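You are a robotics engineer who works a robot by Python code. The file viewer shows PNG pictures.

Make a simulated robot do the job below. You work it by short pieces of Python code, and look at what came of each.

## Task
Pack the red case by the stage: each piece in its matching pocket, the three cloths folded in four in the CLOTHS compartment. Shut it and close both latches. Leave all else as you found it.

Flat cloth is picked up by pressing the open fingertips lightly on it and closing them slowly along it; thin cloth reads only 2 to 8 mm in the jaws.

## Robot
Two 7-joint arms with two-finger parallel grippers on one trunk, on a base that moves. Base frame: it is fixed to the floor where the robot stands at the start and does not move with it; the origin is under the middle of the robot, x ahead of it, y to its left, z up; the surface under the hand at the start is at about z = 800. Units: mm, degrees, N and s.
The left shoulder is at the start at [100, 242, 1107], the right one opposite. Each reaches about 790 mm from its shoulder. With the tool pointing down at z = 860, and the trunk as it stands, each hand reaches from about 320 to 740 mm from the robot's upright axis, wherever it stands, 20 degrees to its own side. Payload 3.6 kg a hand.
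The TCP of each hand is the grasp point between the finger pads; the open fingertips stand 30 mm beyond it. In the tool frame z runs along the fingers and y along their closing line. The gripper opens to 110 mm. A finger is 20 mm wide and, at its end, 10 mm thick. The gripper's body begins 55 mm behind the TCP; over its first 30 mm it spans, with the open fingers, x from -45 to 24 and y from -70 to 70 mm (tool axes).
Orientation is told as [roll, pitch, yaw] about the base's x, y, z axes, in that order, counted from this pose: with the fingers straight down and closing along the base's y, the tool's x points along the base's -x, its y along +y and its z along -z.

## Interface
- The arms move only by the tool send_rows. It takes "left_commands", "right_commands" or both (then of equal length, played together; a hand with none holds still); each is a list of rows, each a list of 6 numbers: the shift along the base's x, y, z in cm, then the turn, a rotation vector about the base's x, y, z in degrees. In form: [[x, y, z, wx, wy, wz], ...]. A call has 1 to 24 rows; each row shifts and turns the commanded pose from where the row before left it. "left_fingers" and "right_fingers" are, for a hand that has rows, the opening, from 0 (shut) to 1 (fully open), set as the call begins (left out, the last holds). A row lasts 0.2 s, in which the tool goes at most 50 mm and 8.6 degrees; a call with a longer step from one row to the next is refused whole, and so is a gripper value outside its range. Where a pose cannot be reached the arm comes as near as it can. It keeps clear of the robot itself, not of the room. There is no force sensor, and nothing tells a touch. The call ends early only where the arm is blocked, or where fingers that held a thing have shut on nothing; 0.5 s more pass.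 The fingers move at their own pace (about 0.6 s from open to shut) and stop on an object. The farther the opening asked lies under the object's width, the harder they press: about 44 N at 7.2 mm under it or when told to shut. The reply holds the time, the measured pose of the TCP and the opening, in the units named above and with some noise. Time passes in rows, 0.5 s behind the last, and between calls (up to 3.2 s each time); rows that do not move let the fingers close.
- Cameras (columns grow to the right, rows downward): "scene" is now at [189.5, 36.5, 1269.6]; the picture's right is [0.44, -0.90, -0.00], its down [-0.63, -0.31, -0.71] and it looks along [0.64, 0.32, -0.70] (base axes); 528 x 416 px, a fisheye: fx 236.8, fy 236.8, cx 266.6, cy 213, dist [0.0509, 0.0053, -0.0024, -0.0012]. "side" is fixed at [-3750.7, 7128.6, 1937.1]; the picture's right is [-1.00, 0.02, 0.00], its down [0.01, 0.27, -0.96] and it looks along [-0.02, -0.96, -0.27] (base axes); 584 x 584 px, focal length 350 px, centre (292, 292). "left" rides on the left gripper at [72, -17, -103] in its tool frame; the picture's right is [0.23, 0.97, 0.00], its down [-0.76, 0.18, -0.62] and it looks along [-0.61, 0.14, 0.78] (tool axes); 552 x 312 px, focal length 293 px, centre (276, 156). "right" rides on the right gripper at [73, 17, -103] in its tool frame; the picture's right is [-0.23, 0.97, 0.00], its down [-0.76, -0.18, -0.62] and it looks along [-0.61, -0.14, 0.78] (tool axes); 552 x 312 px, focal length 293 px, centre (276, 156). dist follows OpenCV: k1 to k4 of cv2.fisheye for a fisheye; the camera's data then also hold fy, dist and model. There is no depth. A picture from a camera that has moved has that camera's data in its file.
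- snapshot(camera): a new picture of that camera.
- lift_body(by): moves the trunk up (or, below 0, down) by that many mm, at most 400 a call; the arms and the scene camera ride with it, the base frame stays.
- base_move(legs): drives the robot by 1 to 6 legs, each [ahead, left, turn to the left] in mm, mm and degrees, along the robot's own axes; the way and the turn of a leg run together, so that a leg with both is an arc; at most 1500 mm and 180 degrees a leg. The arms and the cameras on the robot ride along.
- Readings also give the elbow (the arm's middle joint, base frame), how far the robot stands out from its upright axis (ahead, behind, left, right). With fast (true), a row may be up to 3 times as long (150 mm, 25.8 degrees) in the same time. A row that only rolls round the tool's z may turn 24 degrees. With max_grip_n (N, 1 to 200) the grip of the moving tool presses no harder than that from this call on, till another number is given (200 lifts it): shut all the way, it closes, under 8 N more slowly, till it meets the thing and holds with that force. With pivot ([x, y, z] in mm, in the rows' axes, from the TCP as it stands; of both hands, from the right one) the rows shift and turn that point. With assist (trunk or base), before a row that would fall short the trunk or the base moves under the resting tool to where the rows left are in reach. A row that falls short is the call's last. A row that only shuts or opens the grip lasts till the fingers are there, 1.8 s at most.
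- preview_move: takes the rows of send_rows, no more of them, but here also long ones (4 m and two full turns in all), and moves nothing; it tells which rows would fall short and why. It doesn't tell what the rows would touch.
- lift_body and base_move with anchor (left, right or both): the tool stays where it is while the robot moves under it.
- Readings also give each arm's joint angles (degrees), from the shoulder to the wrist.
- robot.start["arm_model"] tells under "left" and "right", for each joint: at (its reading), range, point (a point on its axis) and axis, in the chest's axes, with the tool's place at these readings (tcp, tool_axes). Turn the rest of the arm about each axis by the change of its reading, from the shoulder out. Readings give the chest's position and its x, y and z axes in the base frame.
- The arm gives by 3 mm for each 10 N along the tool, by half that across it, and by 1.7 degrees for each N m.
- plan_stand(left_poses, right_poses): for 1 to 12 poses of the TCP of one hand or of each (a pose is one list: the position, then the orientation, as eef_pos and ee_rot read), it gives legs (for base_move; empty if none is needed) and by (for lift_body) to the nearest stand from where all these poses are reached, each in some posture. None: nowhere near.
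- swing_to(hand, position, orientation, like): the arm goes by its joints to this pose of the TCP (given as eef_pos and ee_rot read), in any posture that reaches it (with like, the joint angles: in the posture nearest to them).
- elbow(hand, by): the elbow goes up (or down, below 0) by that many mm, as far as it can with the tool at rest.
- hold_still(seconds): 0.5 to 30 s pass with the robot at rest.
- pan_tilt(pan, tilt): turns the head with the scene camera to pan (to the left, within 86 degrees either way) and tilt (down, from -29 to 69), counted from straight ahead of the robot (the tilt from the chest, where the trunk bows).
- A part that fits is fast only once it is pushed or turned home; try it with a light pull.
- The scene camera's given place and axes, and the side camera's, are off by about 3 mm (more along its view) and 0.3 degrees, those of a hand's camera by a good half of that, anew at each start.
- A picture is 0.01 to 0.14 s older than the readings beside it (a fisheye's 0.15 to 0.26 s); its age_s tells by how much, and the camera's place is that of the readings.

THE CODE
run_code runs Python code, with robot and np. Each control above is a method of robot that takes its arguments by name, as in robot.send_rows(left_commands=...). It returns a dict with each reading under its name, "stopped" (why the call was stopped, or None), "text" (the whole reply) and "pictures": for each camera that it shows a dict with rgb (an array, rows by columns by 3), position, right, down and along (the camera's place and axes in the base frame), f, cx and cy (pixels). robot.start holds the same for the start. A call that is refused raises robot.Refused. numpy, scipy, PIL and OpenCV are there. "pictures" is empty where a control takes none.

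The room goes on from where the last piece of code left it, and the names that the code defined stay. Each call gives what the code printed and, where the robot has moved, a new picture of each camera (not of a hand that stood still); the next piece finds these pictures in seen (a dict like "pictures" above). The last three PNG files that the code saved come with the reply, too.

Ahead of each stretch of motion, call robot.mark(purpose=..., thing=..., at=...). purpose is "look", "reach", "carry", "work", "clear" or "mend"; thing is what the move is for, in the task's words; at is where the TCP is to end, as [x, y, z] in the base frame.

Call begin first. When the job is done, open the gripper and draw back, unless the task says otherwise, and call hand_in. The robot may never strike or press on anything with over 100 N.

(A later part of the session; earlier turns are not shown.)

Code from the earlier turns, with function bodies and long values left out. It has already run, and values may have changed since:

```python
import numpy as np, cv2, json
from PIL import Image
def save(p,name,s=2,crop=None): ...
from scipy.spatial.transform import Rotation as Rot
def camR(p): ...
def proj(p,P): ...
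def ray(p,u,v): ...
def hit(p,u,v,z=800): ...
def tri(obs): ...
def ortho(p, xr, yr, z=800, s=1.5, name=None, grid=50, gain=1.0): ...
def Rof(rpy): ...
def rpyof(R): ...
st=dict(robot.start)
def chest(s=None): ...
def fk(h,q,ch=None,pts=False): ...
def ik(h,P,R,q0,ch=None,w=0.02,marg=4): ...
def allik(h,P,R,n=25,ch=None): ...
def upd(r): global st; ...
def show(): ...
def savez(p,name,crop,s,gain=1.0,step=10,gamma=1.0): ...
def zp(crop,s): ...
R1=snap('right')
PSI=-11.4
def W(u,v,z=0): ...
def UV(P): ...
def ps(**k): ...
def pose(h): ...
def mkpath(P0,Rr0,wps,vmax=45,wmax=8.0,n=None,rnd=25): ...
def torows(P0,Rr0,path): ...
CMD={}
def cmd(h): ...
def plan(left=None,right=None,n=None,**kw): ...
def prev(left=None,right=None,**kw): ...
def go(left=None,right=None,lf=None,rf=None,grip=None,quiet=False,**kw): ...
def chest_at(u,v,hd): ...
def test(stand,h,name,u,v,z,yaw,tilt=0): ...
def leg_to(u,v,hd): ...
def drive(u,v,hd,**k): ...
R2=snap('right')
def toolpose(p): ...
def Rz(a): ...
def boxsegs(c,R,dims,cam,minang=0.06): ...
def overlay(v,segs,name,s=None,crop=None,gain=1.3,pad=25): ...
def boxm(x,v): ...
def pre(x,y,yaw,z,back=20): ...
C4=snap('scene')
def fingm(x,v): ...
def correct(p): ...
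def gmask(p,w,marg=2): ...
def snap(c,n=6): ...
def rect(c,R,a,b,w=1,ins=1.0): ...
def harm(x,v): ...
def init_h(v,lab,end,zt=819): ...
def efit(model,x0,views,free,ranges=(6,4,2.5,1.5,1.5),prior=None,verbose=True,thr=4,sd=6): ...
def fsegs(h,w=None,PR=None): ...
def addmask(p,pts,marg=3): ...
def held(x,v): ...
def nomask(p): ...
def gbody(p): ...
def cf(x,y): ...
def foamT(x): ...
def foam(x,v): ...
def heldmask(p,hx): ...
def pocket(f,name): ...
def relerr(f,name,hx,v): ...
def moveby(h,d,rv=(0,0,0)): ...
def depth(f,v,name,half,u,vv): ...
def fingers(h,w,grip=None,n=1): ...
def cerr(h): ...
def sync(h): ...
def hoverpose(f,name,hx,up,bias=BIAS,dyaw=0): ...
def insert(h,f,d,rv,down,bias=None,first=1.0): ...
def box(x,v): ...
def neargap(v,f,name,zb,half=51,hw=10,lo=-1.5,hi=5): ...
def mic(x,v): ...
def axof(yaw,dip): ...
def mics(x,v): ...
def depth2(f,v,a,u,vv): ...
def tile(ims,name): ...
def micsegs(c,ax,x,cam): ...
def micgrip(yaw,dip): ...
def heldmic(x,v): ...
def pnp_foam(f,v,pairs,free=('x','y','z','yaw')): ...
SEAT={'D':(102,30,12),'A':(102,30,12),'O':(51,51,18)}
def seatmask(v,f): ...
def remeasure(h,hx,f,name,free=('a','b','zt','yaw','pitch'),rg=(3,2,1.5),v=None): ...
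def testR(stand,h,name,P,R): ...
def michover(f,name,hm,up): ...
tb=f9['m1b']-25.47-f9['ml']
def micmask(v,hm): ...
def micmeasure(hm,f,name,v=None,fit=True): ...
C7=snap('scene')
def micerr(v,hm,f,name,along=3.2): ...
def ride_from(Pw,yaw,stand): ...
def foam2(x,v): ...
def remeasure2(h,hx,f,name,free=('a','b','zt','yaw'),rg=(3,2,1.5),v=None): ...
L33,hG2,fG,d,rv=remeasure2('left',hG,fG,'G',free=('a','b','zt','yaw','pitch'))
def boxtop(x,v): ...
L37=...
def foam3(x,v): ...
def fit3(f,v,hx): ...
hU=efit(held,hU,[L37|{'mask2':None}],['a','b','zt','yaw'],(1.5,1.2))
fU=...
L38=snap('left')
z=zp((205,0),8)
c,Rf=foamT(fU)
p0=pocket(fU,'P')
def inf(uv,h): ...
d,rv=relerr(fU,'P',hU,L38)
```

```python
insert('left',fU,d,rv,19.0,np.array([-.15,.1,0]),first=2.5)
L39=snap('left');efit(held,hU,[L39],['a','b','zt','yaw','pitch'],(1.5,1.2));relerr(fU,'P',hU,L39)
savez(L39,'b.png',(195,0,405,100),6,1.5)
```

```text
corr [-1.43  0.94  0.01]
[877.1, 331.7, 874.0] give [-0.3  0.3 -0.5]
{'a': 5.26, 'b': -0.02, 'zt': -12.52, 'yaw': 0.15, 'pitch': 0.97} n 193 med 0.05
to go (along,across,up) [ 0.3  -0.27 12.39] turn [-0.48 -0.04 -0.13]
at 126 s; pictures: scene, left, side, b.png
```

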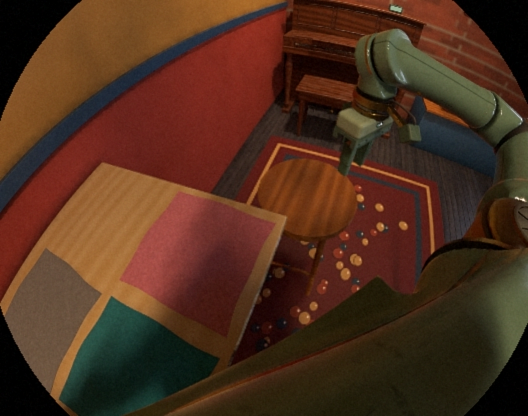

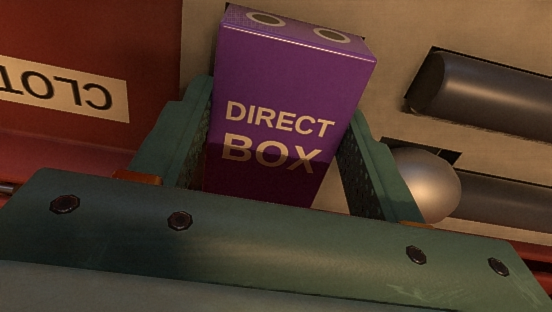

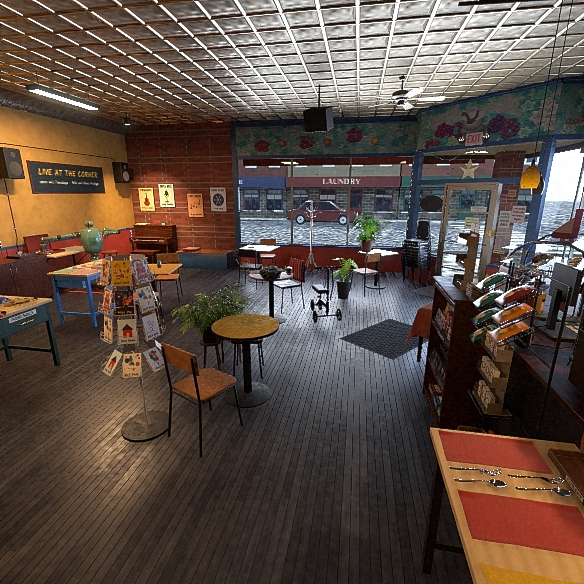

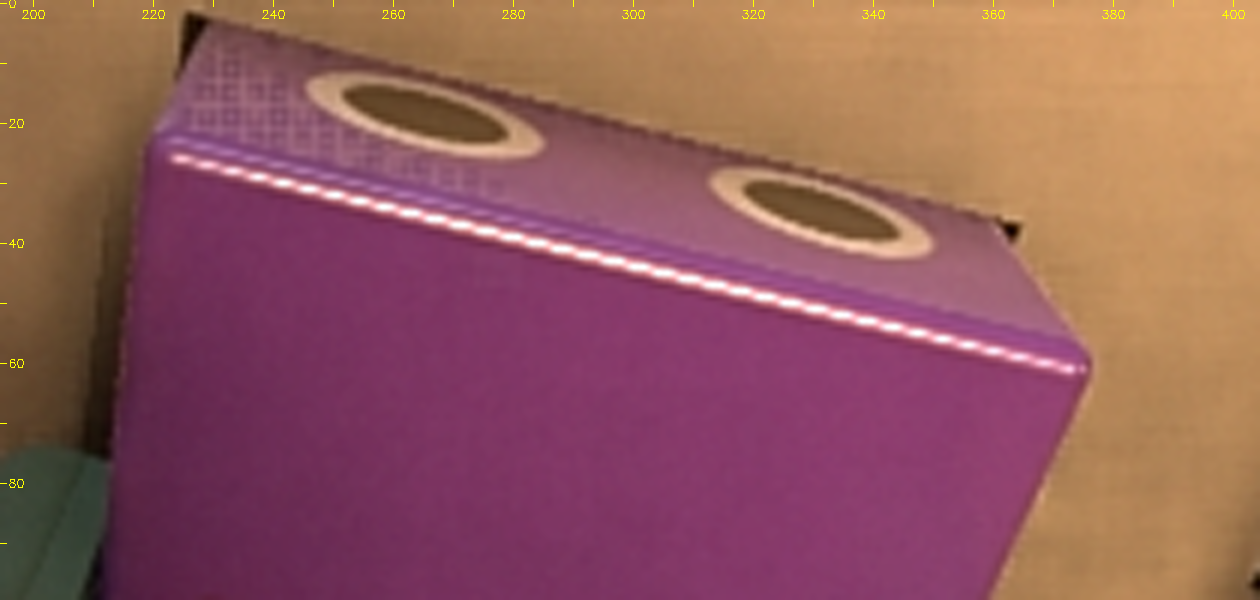

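```python
SEAT['P']=(92,64,26)
robot.mark(purpose='clear',thing='purple direct box',at=(cmd('left')[0]+[0,0,70]).tolist())
fingers('left',74)
L40=snap('left');C8=snap('scene')
ims=[]
for p in (C4,C7):
    ims.append(p)
def orthoT(p,ur,vr,z=800,s=2,name=None,grid=50,gain=1.2,gamma=1.0):
    H=int((ur[1]-ur[0])*s);Wd=int((vr[1]-vr[0])*s)
    U=ur[1]-(np.arange(H)+.5)/s;V=vr[1]-(np.arange(Wd)+.5)/s
    P=np.stack(np.broadcast_arrays(U[:,None],V[None,:],z),-1)@Rz(PSI).T
    uv=proj(p,P).astype(np.float32);im=cv2.remap(np.ascontiguousarray(p['rgb']),uv[...,0],uv[...,1],cv2.INTER_CUBIC)
    im=np.clip(255*(im*gain/255.)**gamma,0,255).astype(np.uint8)
    if grid:
        ov=im.copy()
        for x in np.arange(np.ceil(ur[0]/grid)*grid,ur[1],grid):
            r=int((ur[1]-x)*s);cv2.line(ov,(0,r),(Wd,r),(255,255,255),1)
            for I in(im,ov): cv2.putText(I,str(int(x)),(2,r-2),0,.42,(255,255,0),1)
        for y in np.arange(np.ceil(vr[0]/grid)*grid,vr[1],grid):
            c=int((vr[1]-y)*s);cv2.line(ov,(c,0),(c,H),(255,255,255),1)
            for I in(im,ov): cv2.putText(I,str(int(y)),(c+2,12),0,.42,(255,255,0),1)
        im=cv2.addWeighted(im,.8,ov,.2,0)
    if name: Image.fromarray(im).save(name)
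    return im
orthoT(C4,(300,980),(-470,300),800,1.7,'a.png');orthoT(C7,(300,980),(-470,520),800,1.7,'b.png')
tile([orthoT(R1,(320,660),(-200,250),800,2),orthoT(R2,(400,740),(-200,250),800,2)],'c.png')
```

```text
left w 73.8 [876.3, 331.8, 875.0] t 126.8
at 127 s; pictures: scene, left, side, a.png, b.png, c.png
```

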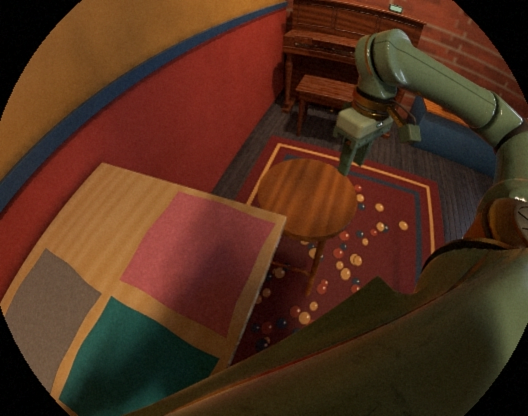

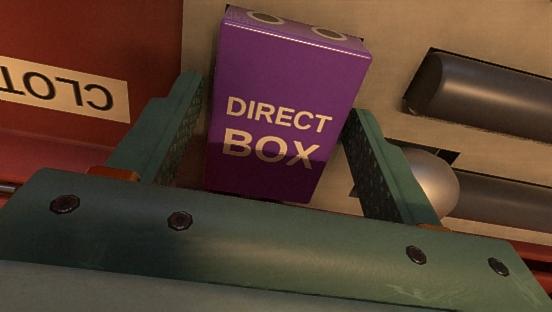

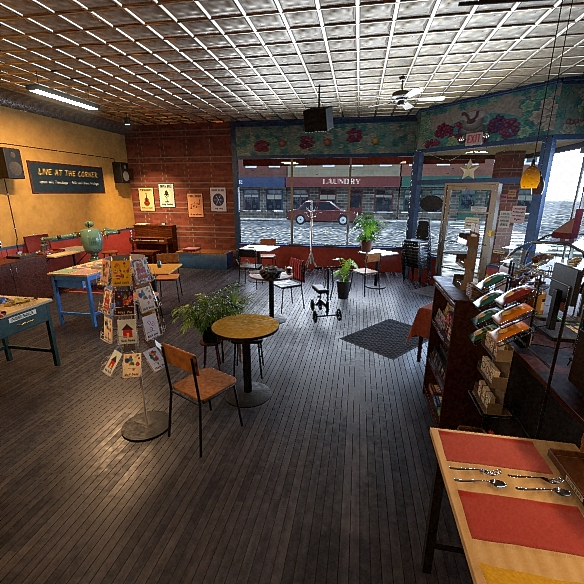

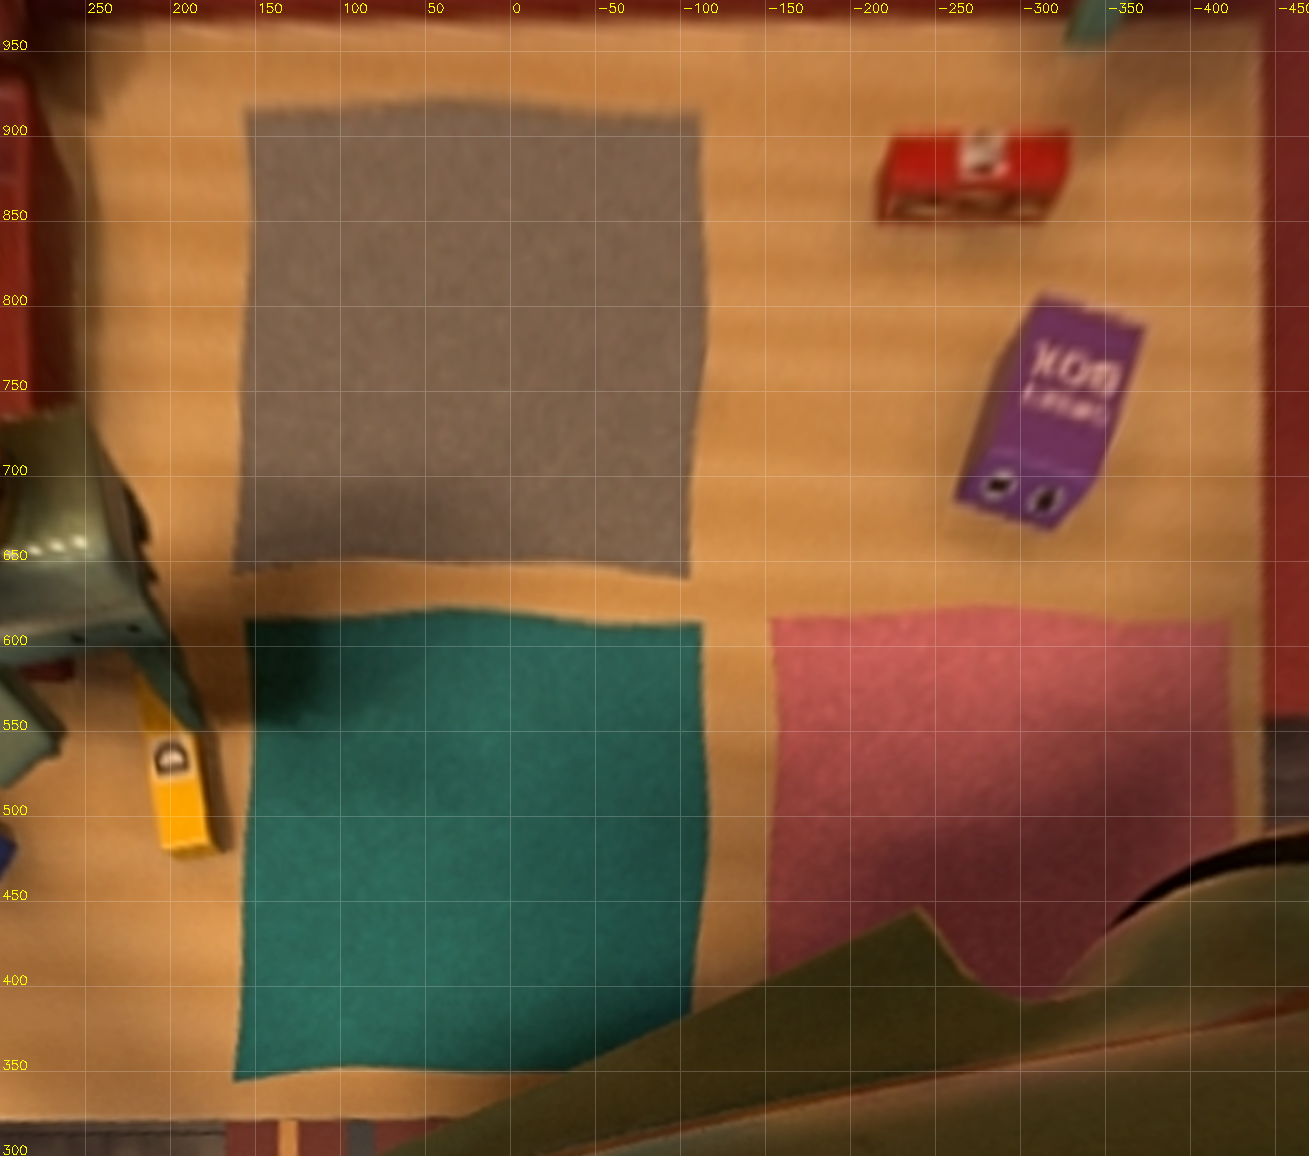

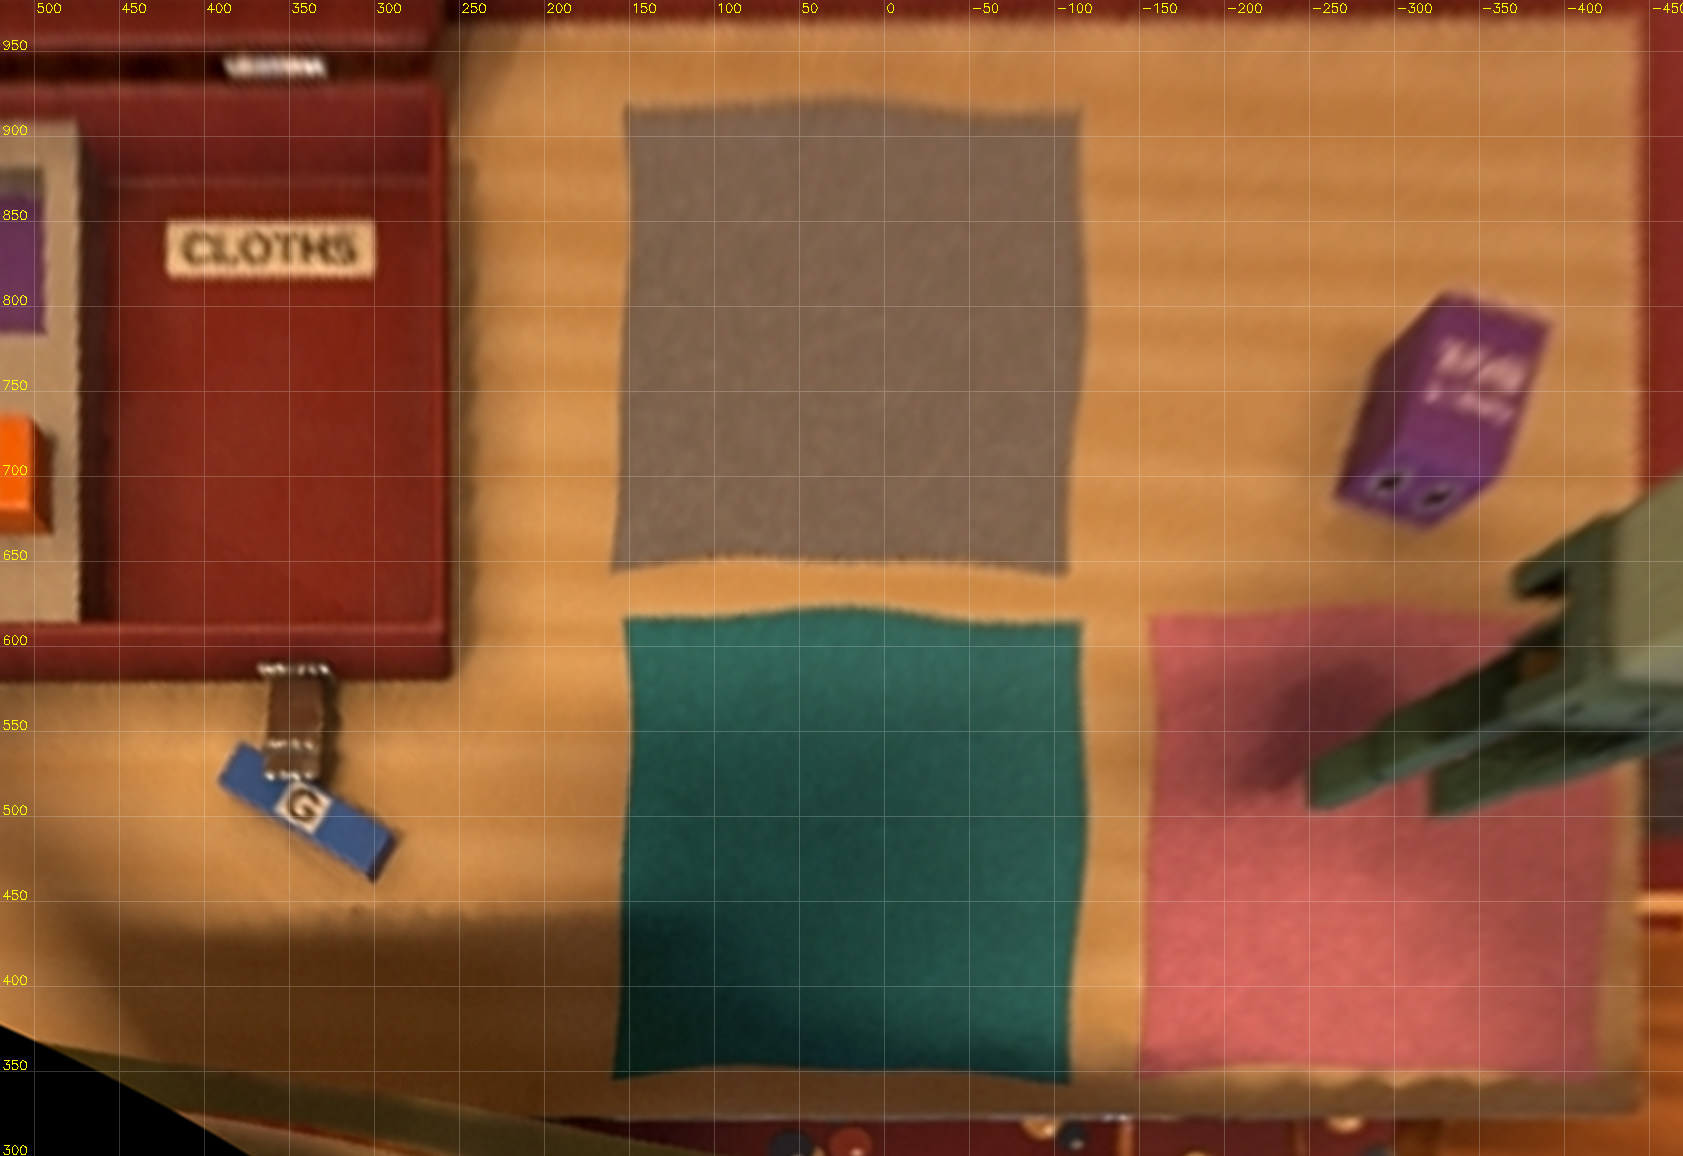

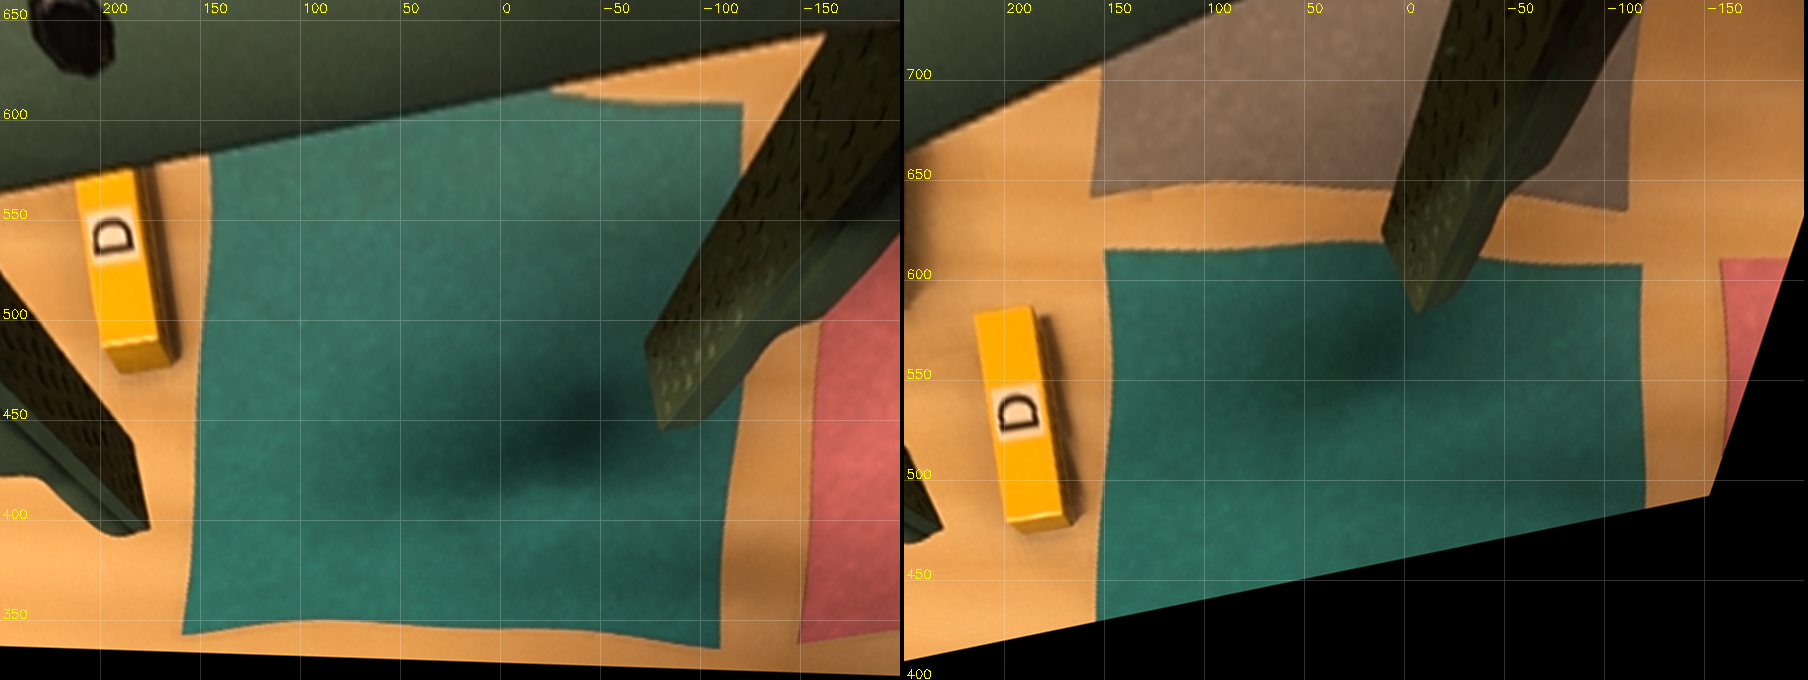

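```python
def clothR(hand,phi,tilt=0,lean=0):
    """phi: direction (table frame) from right to left hand; lean>0 tips the hand toward phi-90"""
    yaw=phi+PSI+(-180 if hand=='left' else 0);axis=Rz(phi+PSI)@[1,0,0]
    return Rot.from_rotvec(axis*np.radians(lean)).as_matrix()@Rof([0,-tilt,yaw])
def tipP(tip,R): return np.array(tip,float)-30*R[:,2]
ST=(40,18,0)
tl=W(477,130,0);tr=W(477,-96,0)
Pl,yl=ride_from(tl+W(0,8,915),-90+PSI,ST);Pr,yr=ride_from(tr+W(0,-8,915),90+PSI,ST)
P=cmd('left')[0]
wl=[(P+[-5,0,70],None),(W(690,150,960),[0,0,-75]),(Pl+[20,40,15],[0,0,yl+8]),(Pl,[0,0,yl])]
wr=[(Pr+[-40,-30,35],[0,0,yr-25]),(Pr,[0,0,yr])]
t=prev(left=wl,right=wr);print(UV(Pl),UV(Pr))
robot.mark(purpose='reach',thing='teal cloth',at=(tl+[0,0,829]).tolist())
if 'short' not in t:
    go(left=wl,right=wr,rf=52);drive(*ST);show()
    L41=snap('left');R10=snap('right')
    tile([orthoT(L41,(320,640),(-60,200),799.5,2.6,grid=20),orthoT(R10,(320,640),(-170,90),799.5,2.6,grid=20)],'a.png')
```

```text
20 every row is in reach
[ 555.82803025 -189.26856444  915.        ] [ 399.95011184 -374.37954346  915.        ]
left [507.5, -295.3, 914.6] [-0.1, 0.1, -141.4] err [ 0.   0.1 -0.4] w 73.8 q [97, 36, -84, 118, 125, -116, 31] t 132.0
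right [318.6, -445.4, 914.1] [0.1, 0.0, 38.4] err [ 0.5  0.6 -0.9] w 52.0 q [80, 33, -66, 119, 132, -139, 44] t 132.0
leg [-106.2  -19.7   40.1] now u,v,hd [42.3 22.9] -0.3
left [497.4, 39.2, 914.9] [-0.1, 0.1, -101.5] grip 73.8 q [97.0, 36.0, -84.0, 118.0, 125.0, -116.0, 31.0]
right [448.0, -197.2, 913.4] [0.2, 0.0, 78.2] grip 52.0 q [80.0, 33.0, -66.0, 118.0, 132.0, -139.0, 44.0]
base [46.0, 14.1, -11.7] chest [124.4, -6.0, 1117.0] t 134.4
at 134 s; pictures: scene, right, left, side, a.png
```

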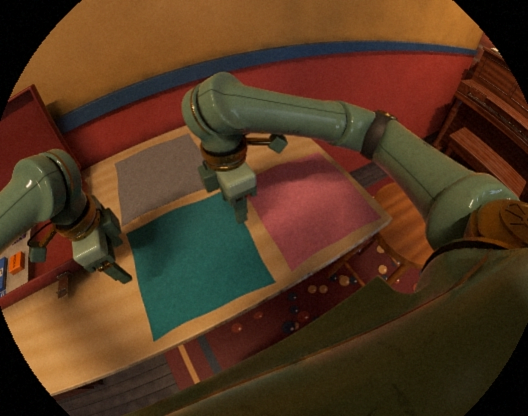

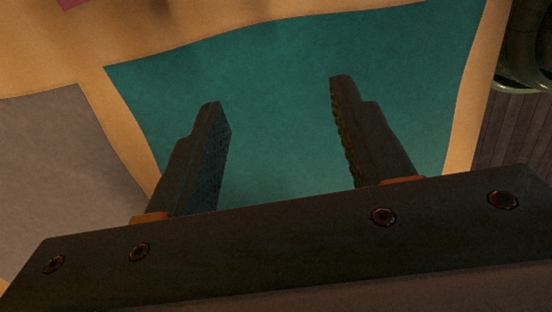

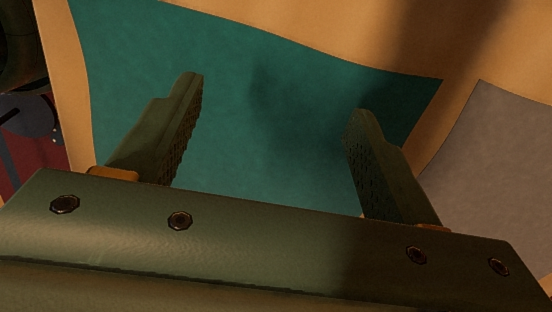

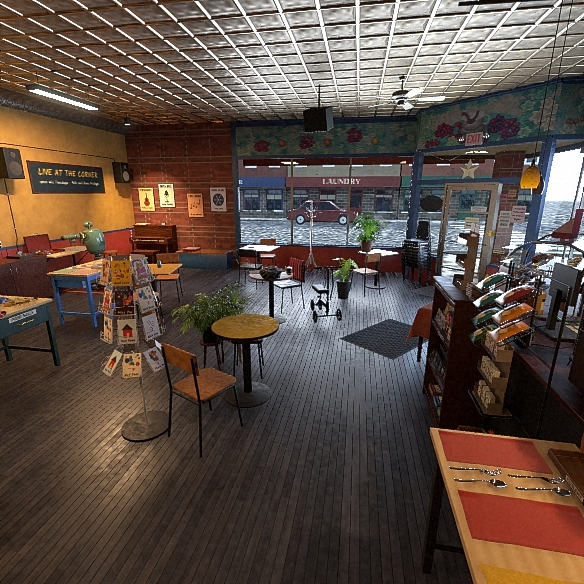

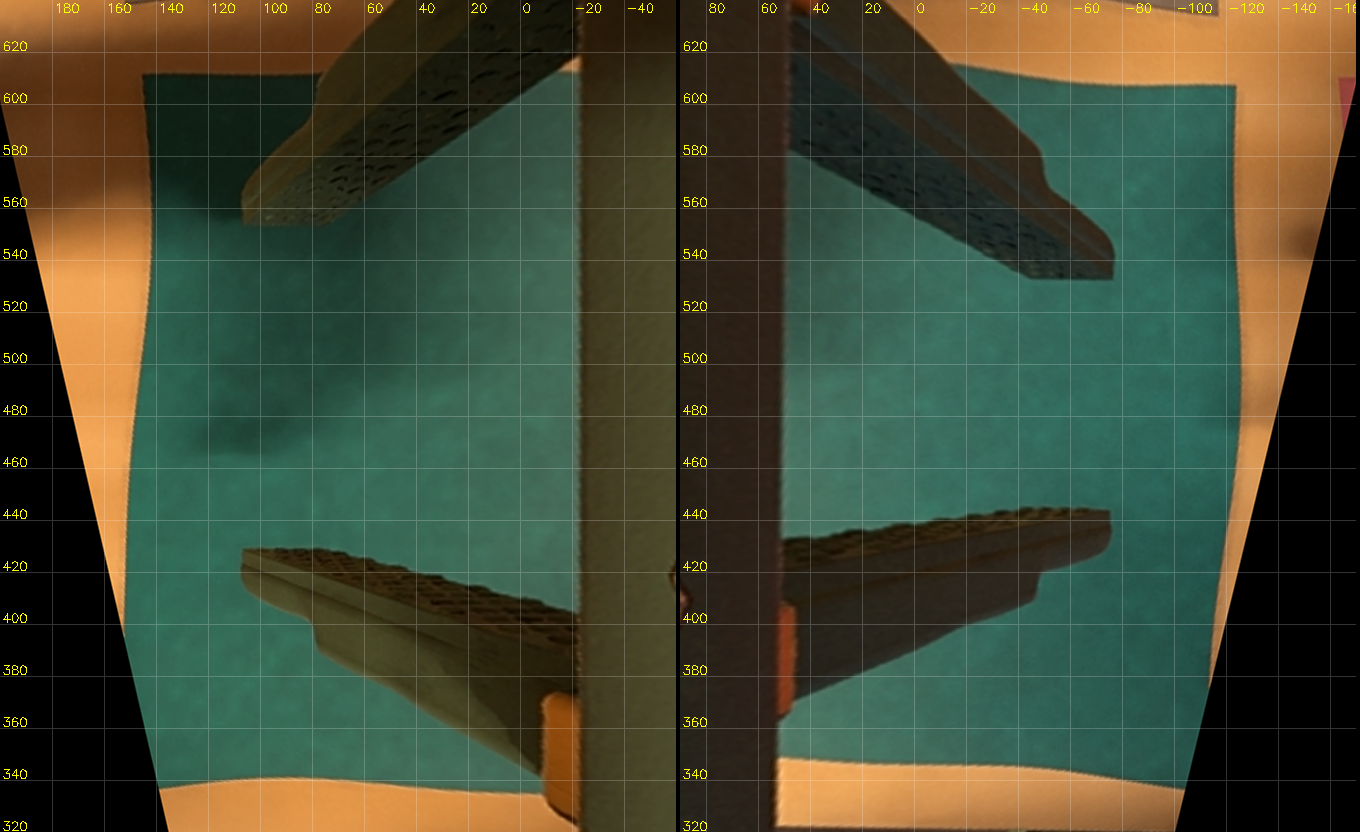

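```python
sync('left');sync('right')
RL=clothR('left',90);RR=clothR('right',90)
tl=W(474.7,127,800.0);tr=W(472,-103,797.5)
def rowsgo(paths,**k):
    a={h+'_commands':torows(*cmd(h),p) for h,p in paths.items()}
    r=upd(robot.send_rows(**a,**k))
    for h,p in paths.items(): CMD[h]=p[-1]
    if r.get('stopped'): print(r['text']);CMD.clear()
    else:
        for h in paths: print(h,UV(st[h+'_eef_pos']).round(1),'err',cerr(h).round(1),'w',st[h+'_grip_width'],'q',np.round(st[h+'_joint angles']).astype(int).tolist(),st['time_s'])
    return r
def down(tip,R,hs=(55,25,10,5,2,0)): return [(tipP(tip,R)+[0,0,h],R) for h in hs]
rowsgo({'left':down(tl,RL),'right':down(tr,RR)},left_fingers=50/110,right_fingers=50/110)
```

```text
left [474.2 127.  834.4] err [-0.4  0.1  4.4] w 49.6 q [85, 34, -86, 116, 109, -110, 28] 135.9
right [ 471.2 -102.5  830.6] err [-0.7  0.7  3.1] w 49.1 q [64, 31, -63, 117, 114, -138, 35] 135.9
at 136 s; pictures: scene, right, left, side
```

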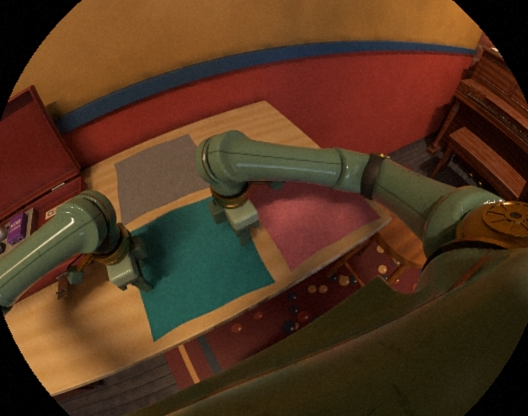

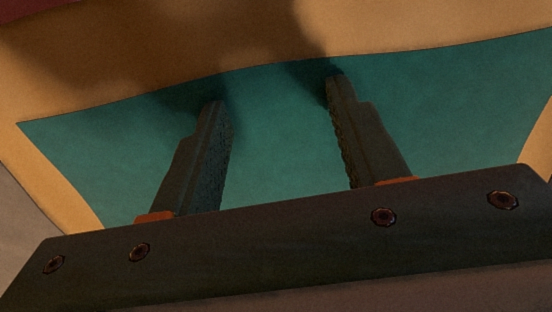

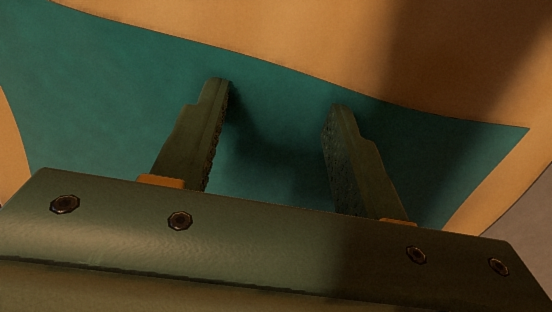

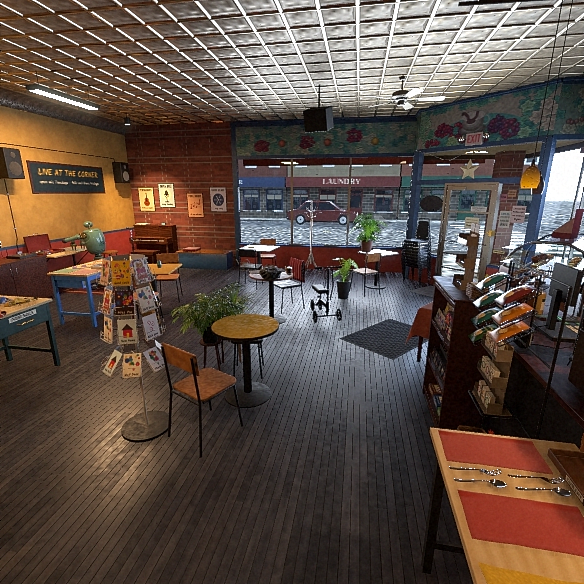

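```python
robot.mark(purpose='work',thing='teal cloth (pinch at its midline)',at=tipP(tl,RL).tolist())
pl=moveby('left',[0,0,2.7]);pr=moveby('right',[0,0,1.4])
rowsgo({'left':[pl]*8,'right':[pr]*8},left_fingers=0,right_fingers=0,max_grip_n=7.5)
L42=snap('left');R11=snap('right')
savez(L42,'a.png',(100,0,460,220),4,1.8);savez(R11,'b.png',(100,0,460,220),4,1.8)
```

```text
left [473.9 126.8 834.6] err [-0.8 -0.1  1.9] w 21.4 q [85, 34, -87, 116, 109, -110, 28] 137.9
right [ 471.4 -102.8  830.9] err [-0.5  0.3  2. ] w 20.7 q [64, 31, -63, 117, 114, -138, 35] 137.9
at 138 s; pictures: scene, right, left, side, a.png, b.png
```

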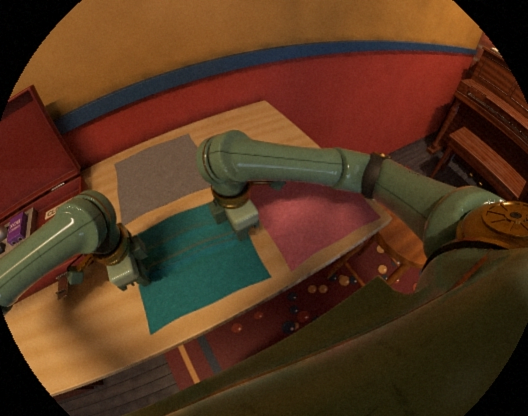

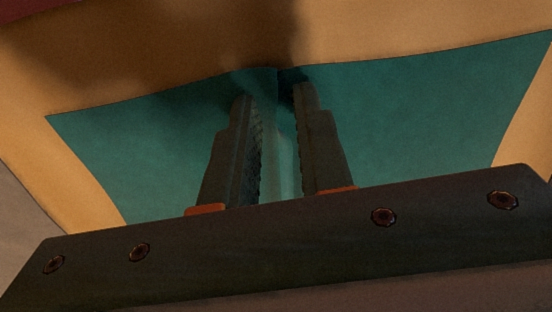

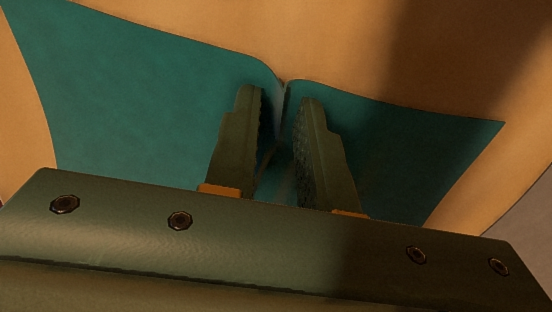

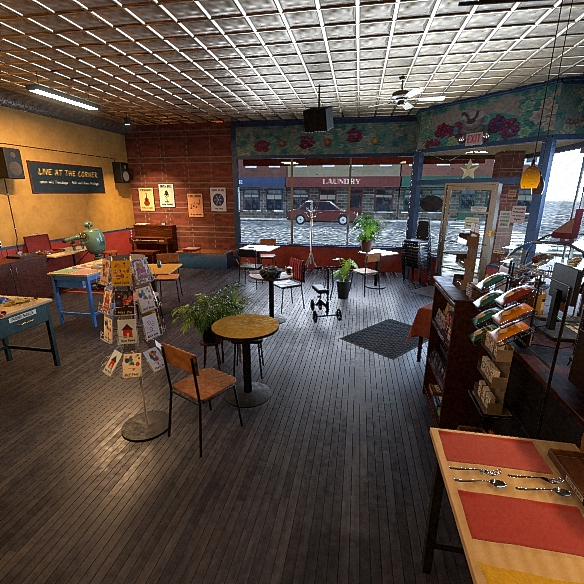

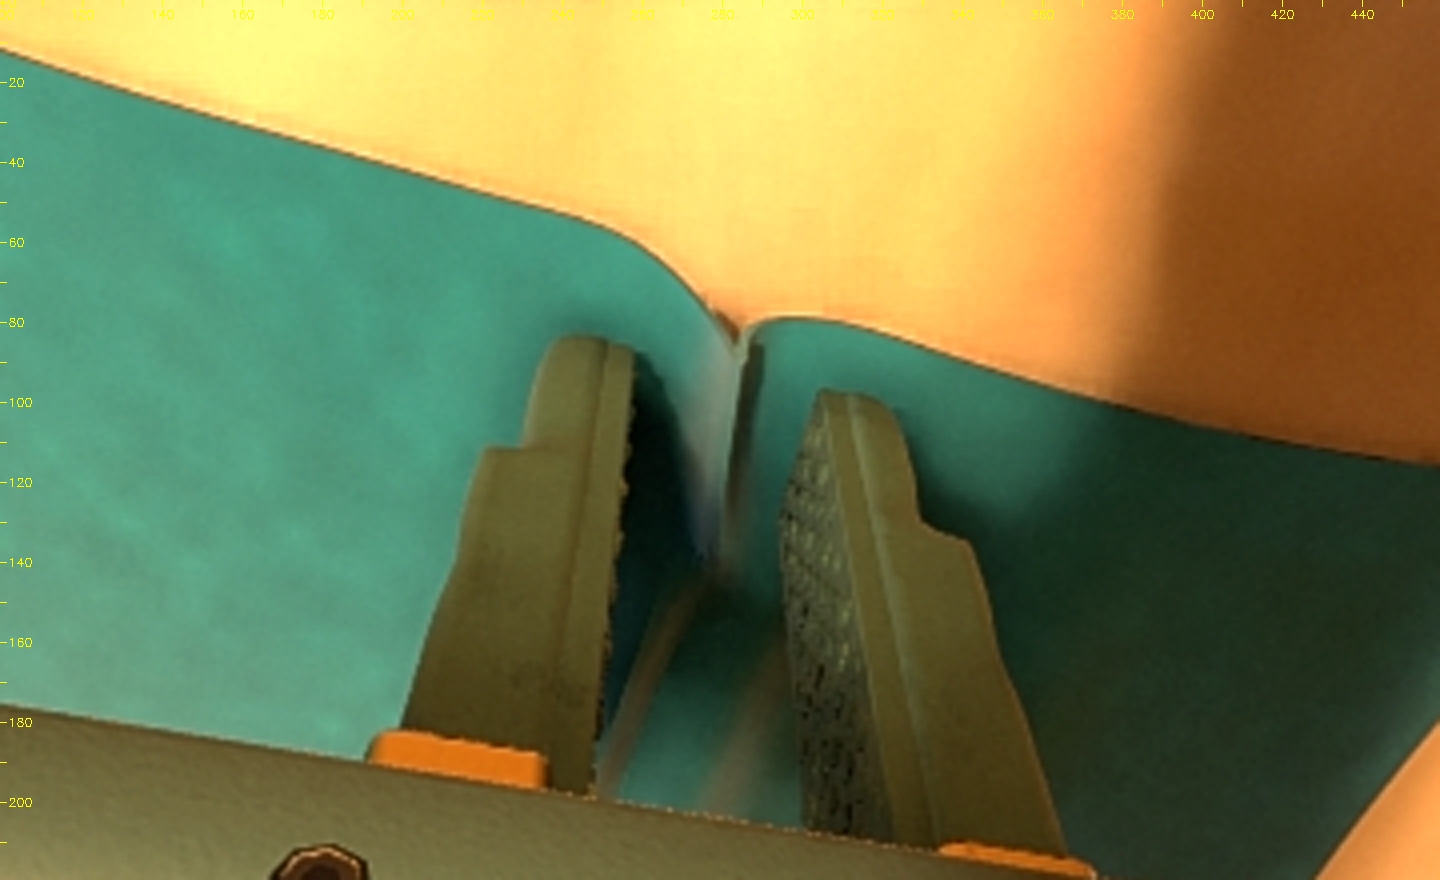

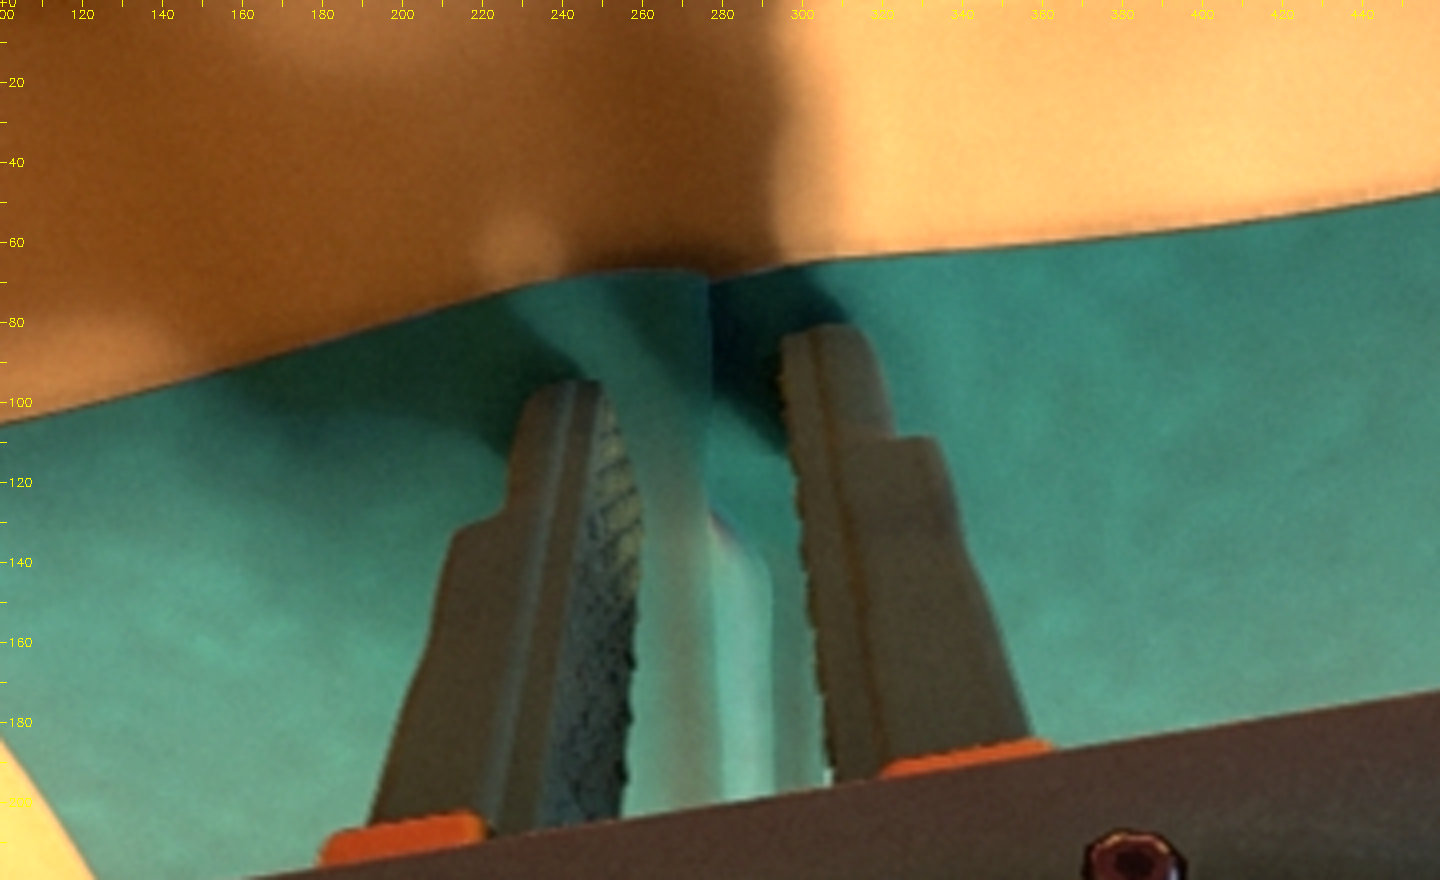

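```python
rowsgo({'left':[pl]*2,'right':[pr]*2},left_fingers=0,right_fingers=0,max_grip_n=25)
L42=snap('left');R11=snap('right')
tile([cv2.resize(np.clip(p['rgb'][0:220,170:390]*1.8,0,255).astype(np.uint8),None,fx=4,fy=4,interpolation=cv2.INTER_CUBIC) for p in(L42,R11)],'a.png')
```

```text
left [474.  127.  834.6] err [-0.7  0.1  1.9] w 2.7 q [85, 34, -87, 116, 109, -110, 28] 139.1
right [ 471.5 -102.6  830.8] err [-0.4  0.5  1.9] w 2.4 q [64, 31, -63, 117, 114, -137, 35] 139.1
at 139 s; pictures: scene, right, left, side, a.png
```

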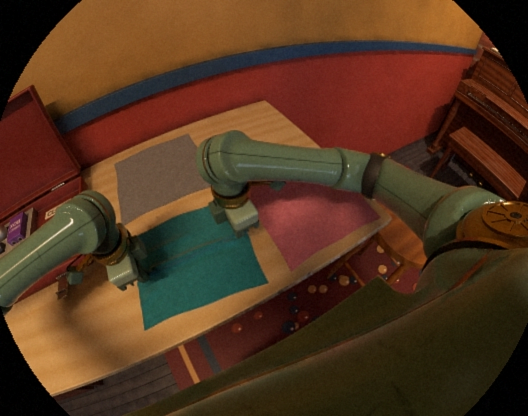

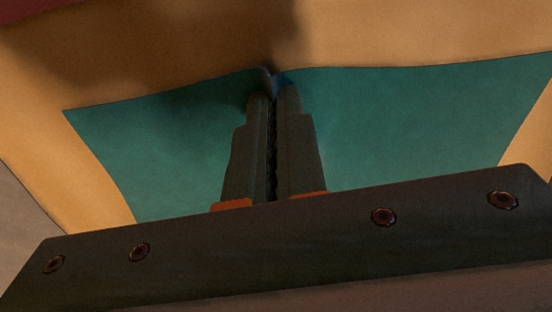

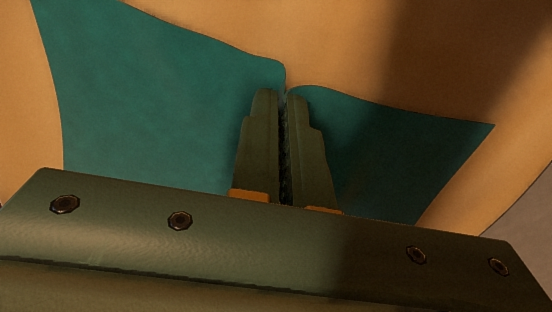

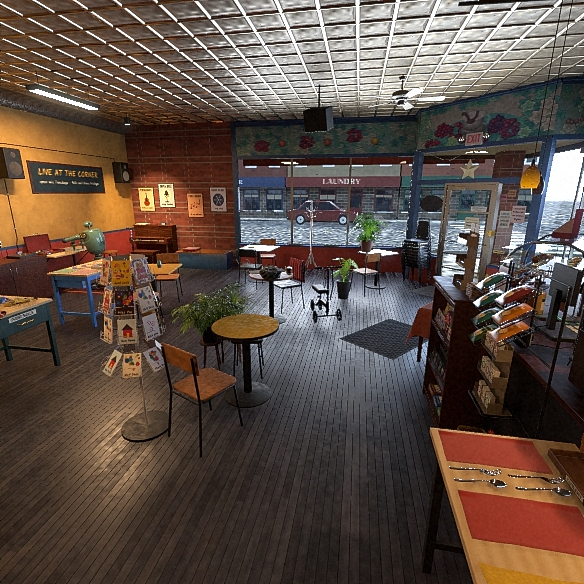

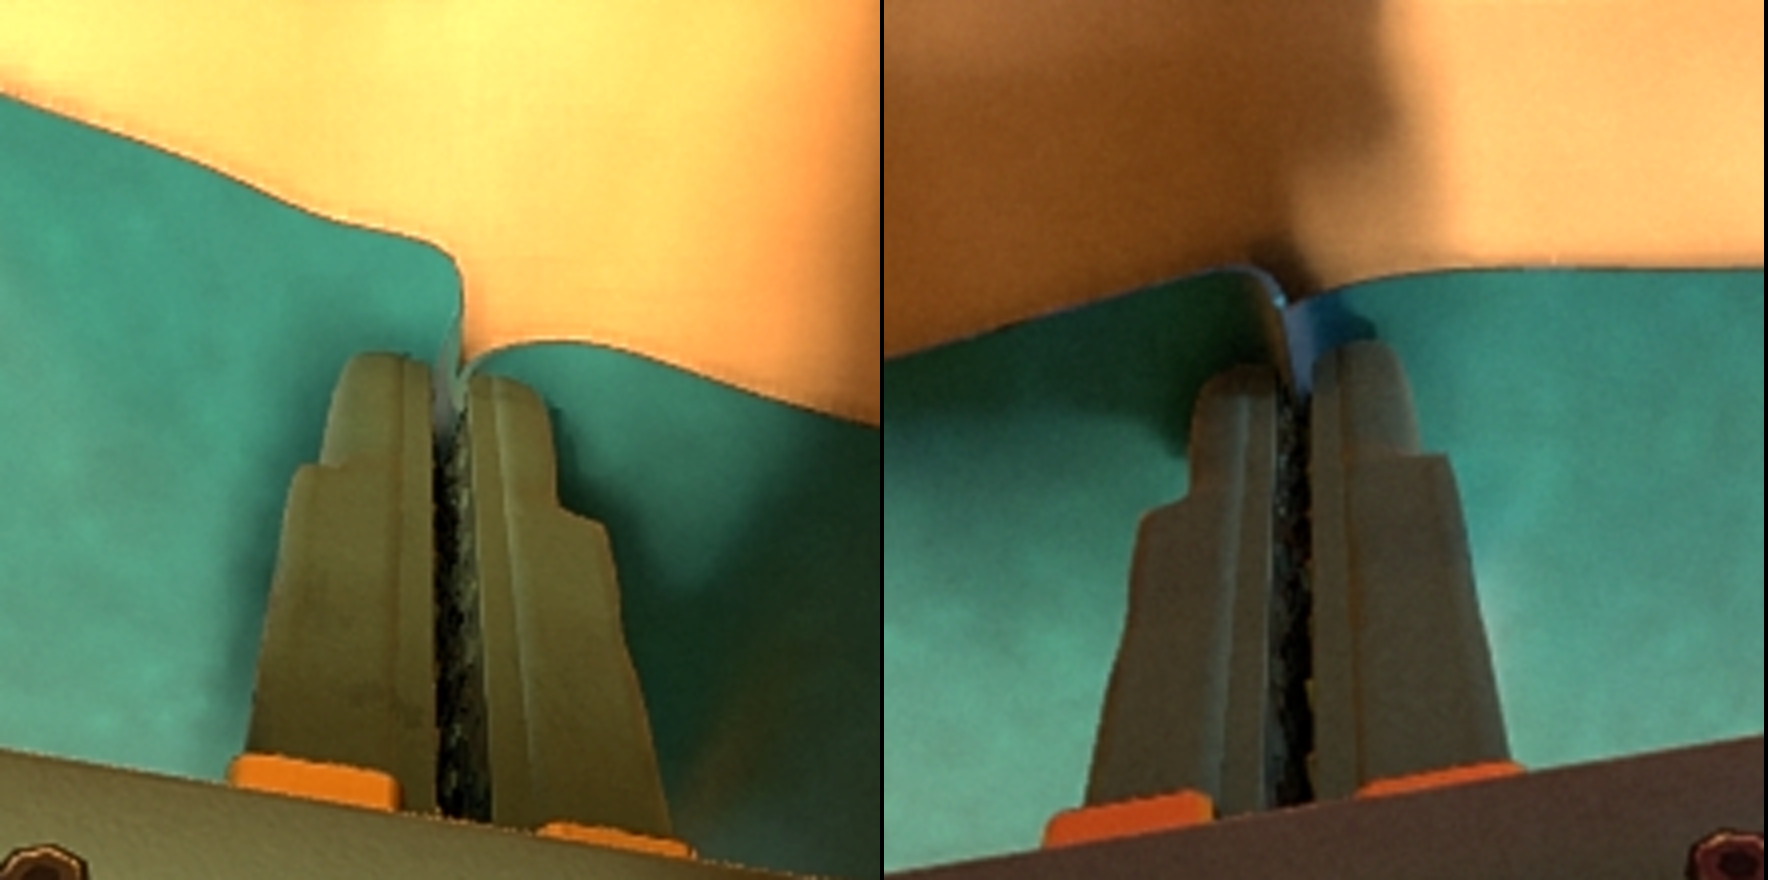

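```python
TZ={'left':804.6,'right':800.8}
TIP={'left':UV(st['left_eef_pos'])[:2],'right':UV(st['right_eef_pos'])[:2]}
def both(seq,phi=90,tilt=0):
    """seq: (du,dv,height,lean) of the fingertips from TIP"""
    return {h:[(tipP(W(TIP[h][0]+du,TIP[h][1]+dv,TZ[h]+z),clothR(h,phi,tilt,ln)),clothR(h,phi,tilt,ln)) for du,dv,z,ln in seq] for h in('left','right')}
def pv(paths):
    t=robot.preview_move(**{h+'_commands':torows(*cmd(h),p) for h,p in paths.items()})['text'];print(t);return 'short' not in t
up=[(0,0,8,0),(3,0,26,0),(12,0,50,0),(28,0,76,0),(50,0,100,0),(75,0,118,0),(100,0,128,0),(116,0,131,0),(122,0,131,0)]
lay=[(118,0,122,-2),(108,0,108,-5),(92,0,92,-9),(74,0,75,-13),(56,0,58,-17),(38,0,42,-21),(21,0,27,-25),(7,0,16,-28),(-3,0,11,-30)]
pv(both(up+lay))
robot.mark(purpose='work',thing='teal cloth (first fold)',at=both(lay)['left'][-1][0].tolist())
rowsgo(both(up))
C9=snap('scene');savez(C9,'a.png',(60,140,330,360),5,1.4)
```

```text
every row is in reach
left [594.8 126.9 965.8] err [-1.2  0.1  0.2] w 2.7 q [102, 26, -81, 88, 131, -122, 14] 141.4
right [ 592.9 -102.8  962.2] err [-0.6 -0.1  0.4] w 2.4 q [92, 24, -67, 89, 132, -139, 24] 141.4
at 141 s; pictures: scene, right, left, side, a.png
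```

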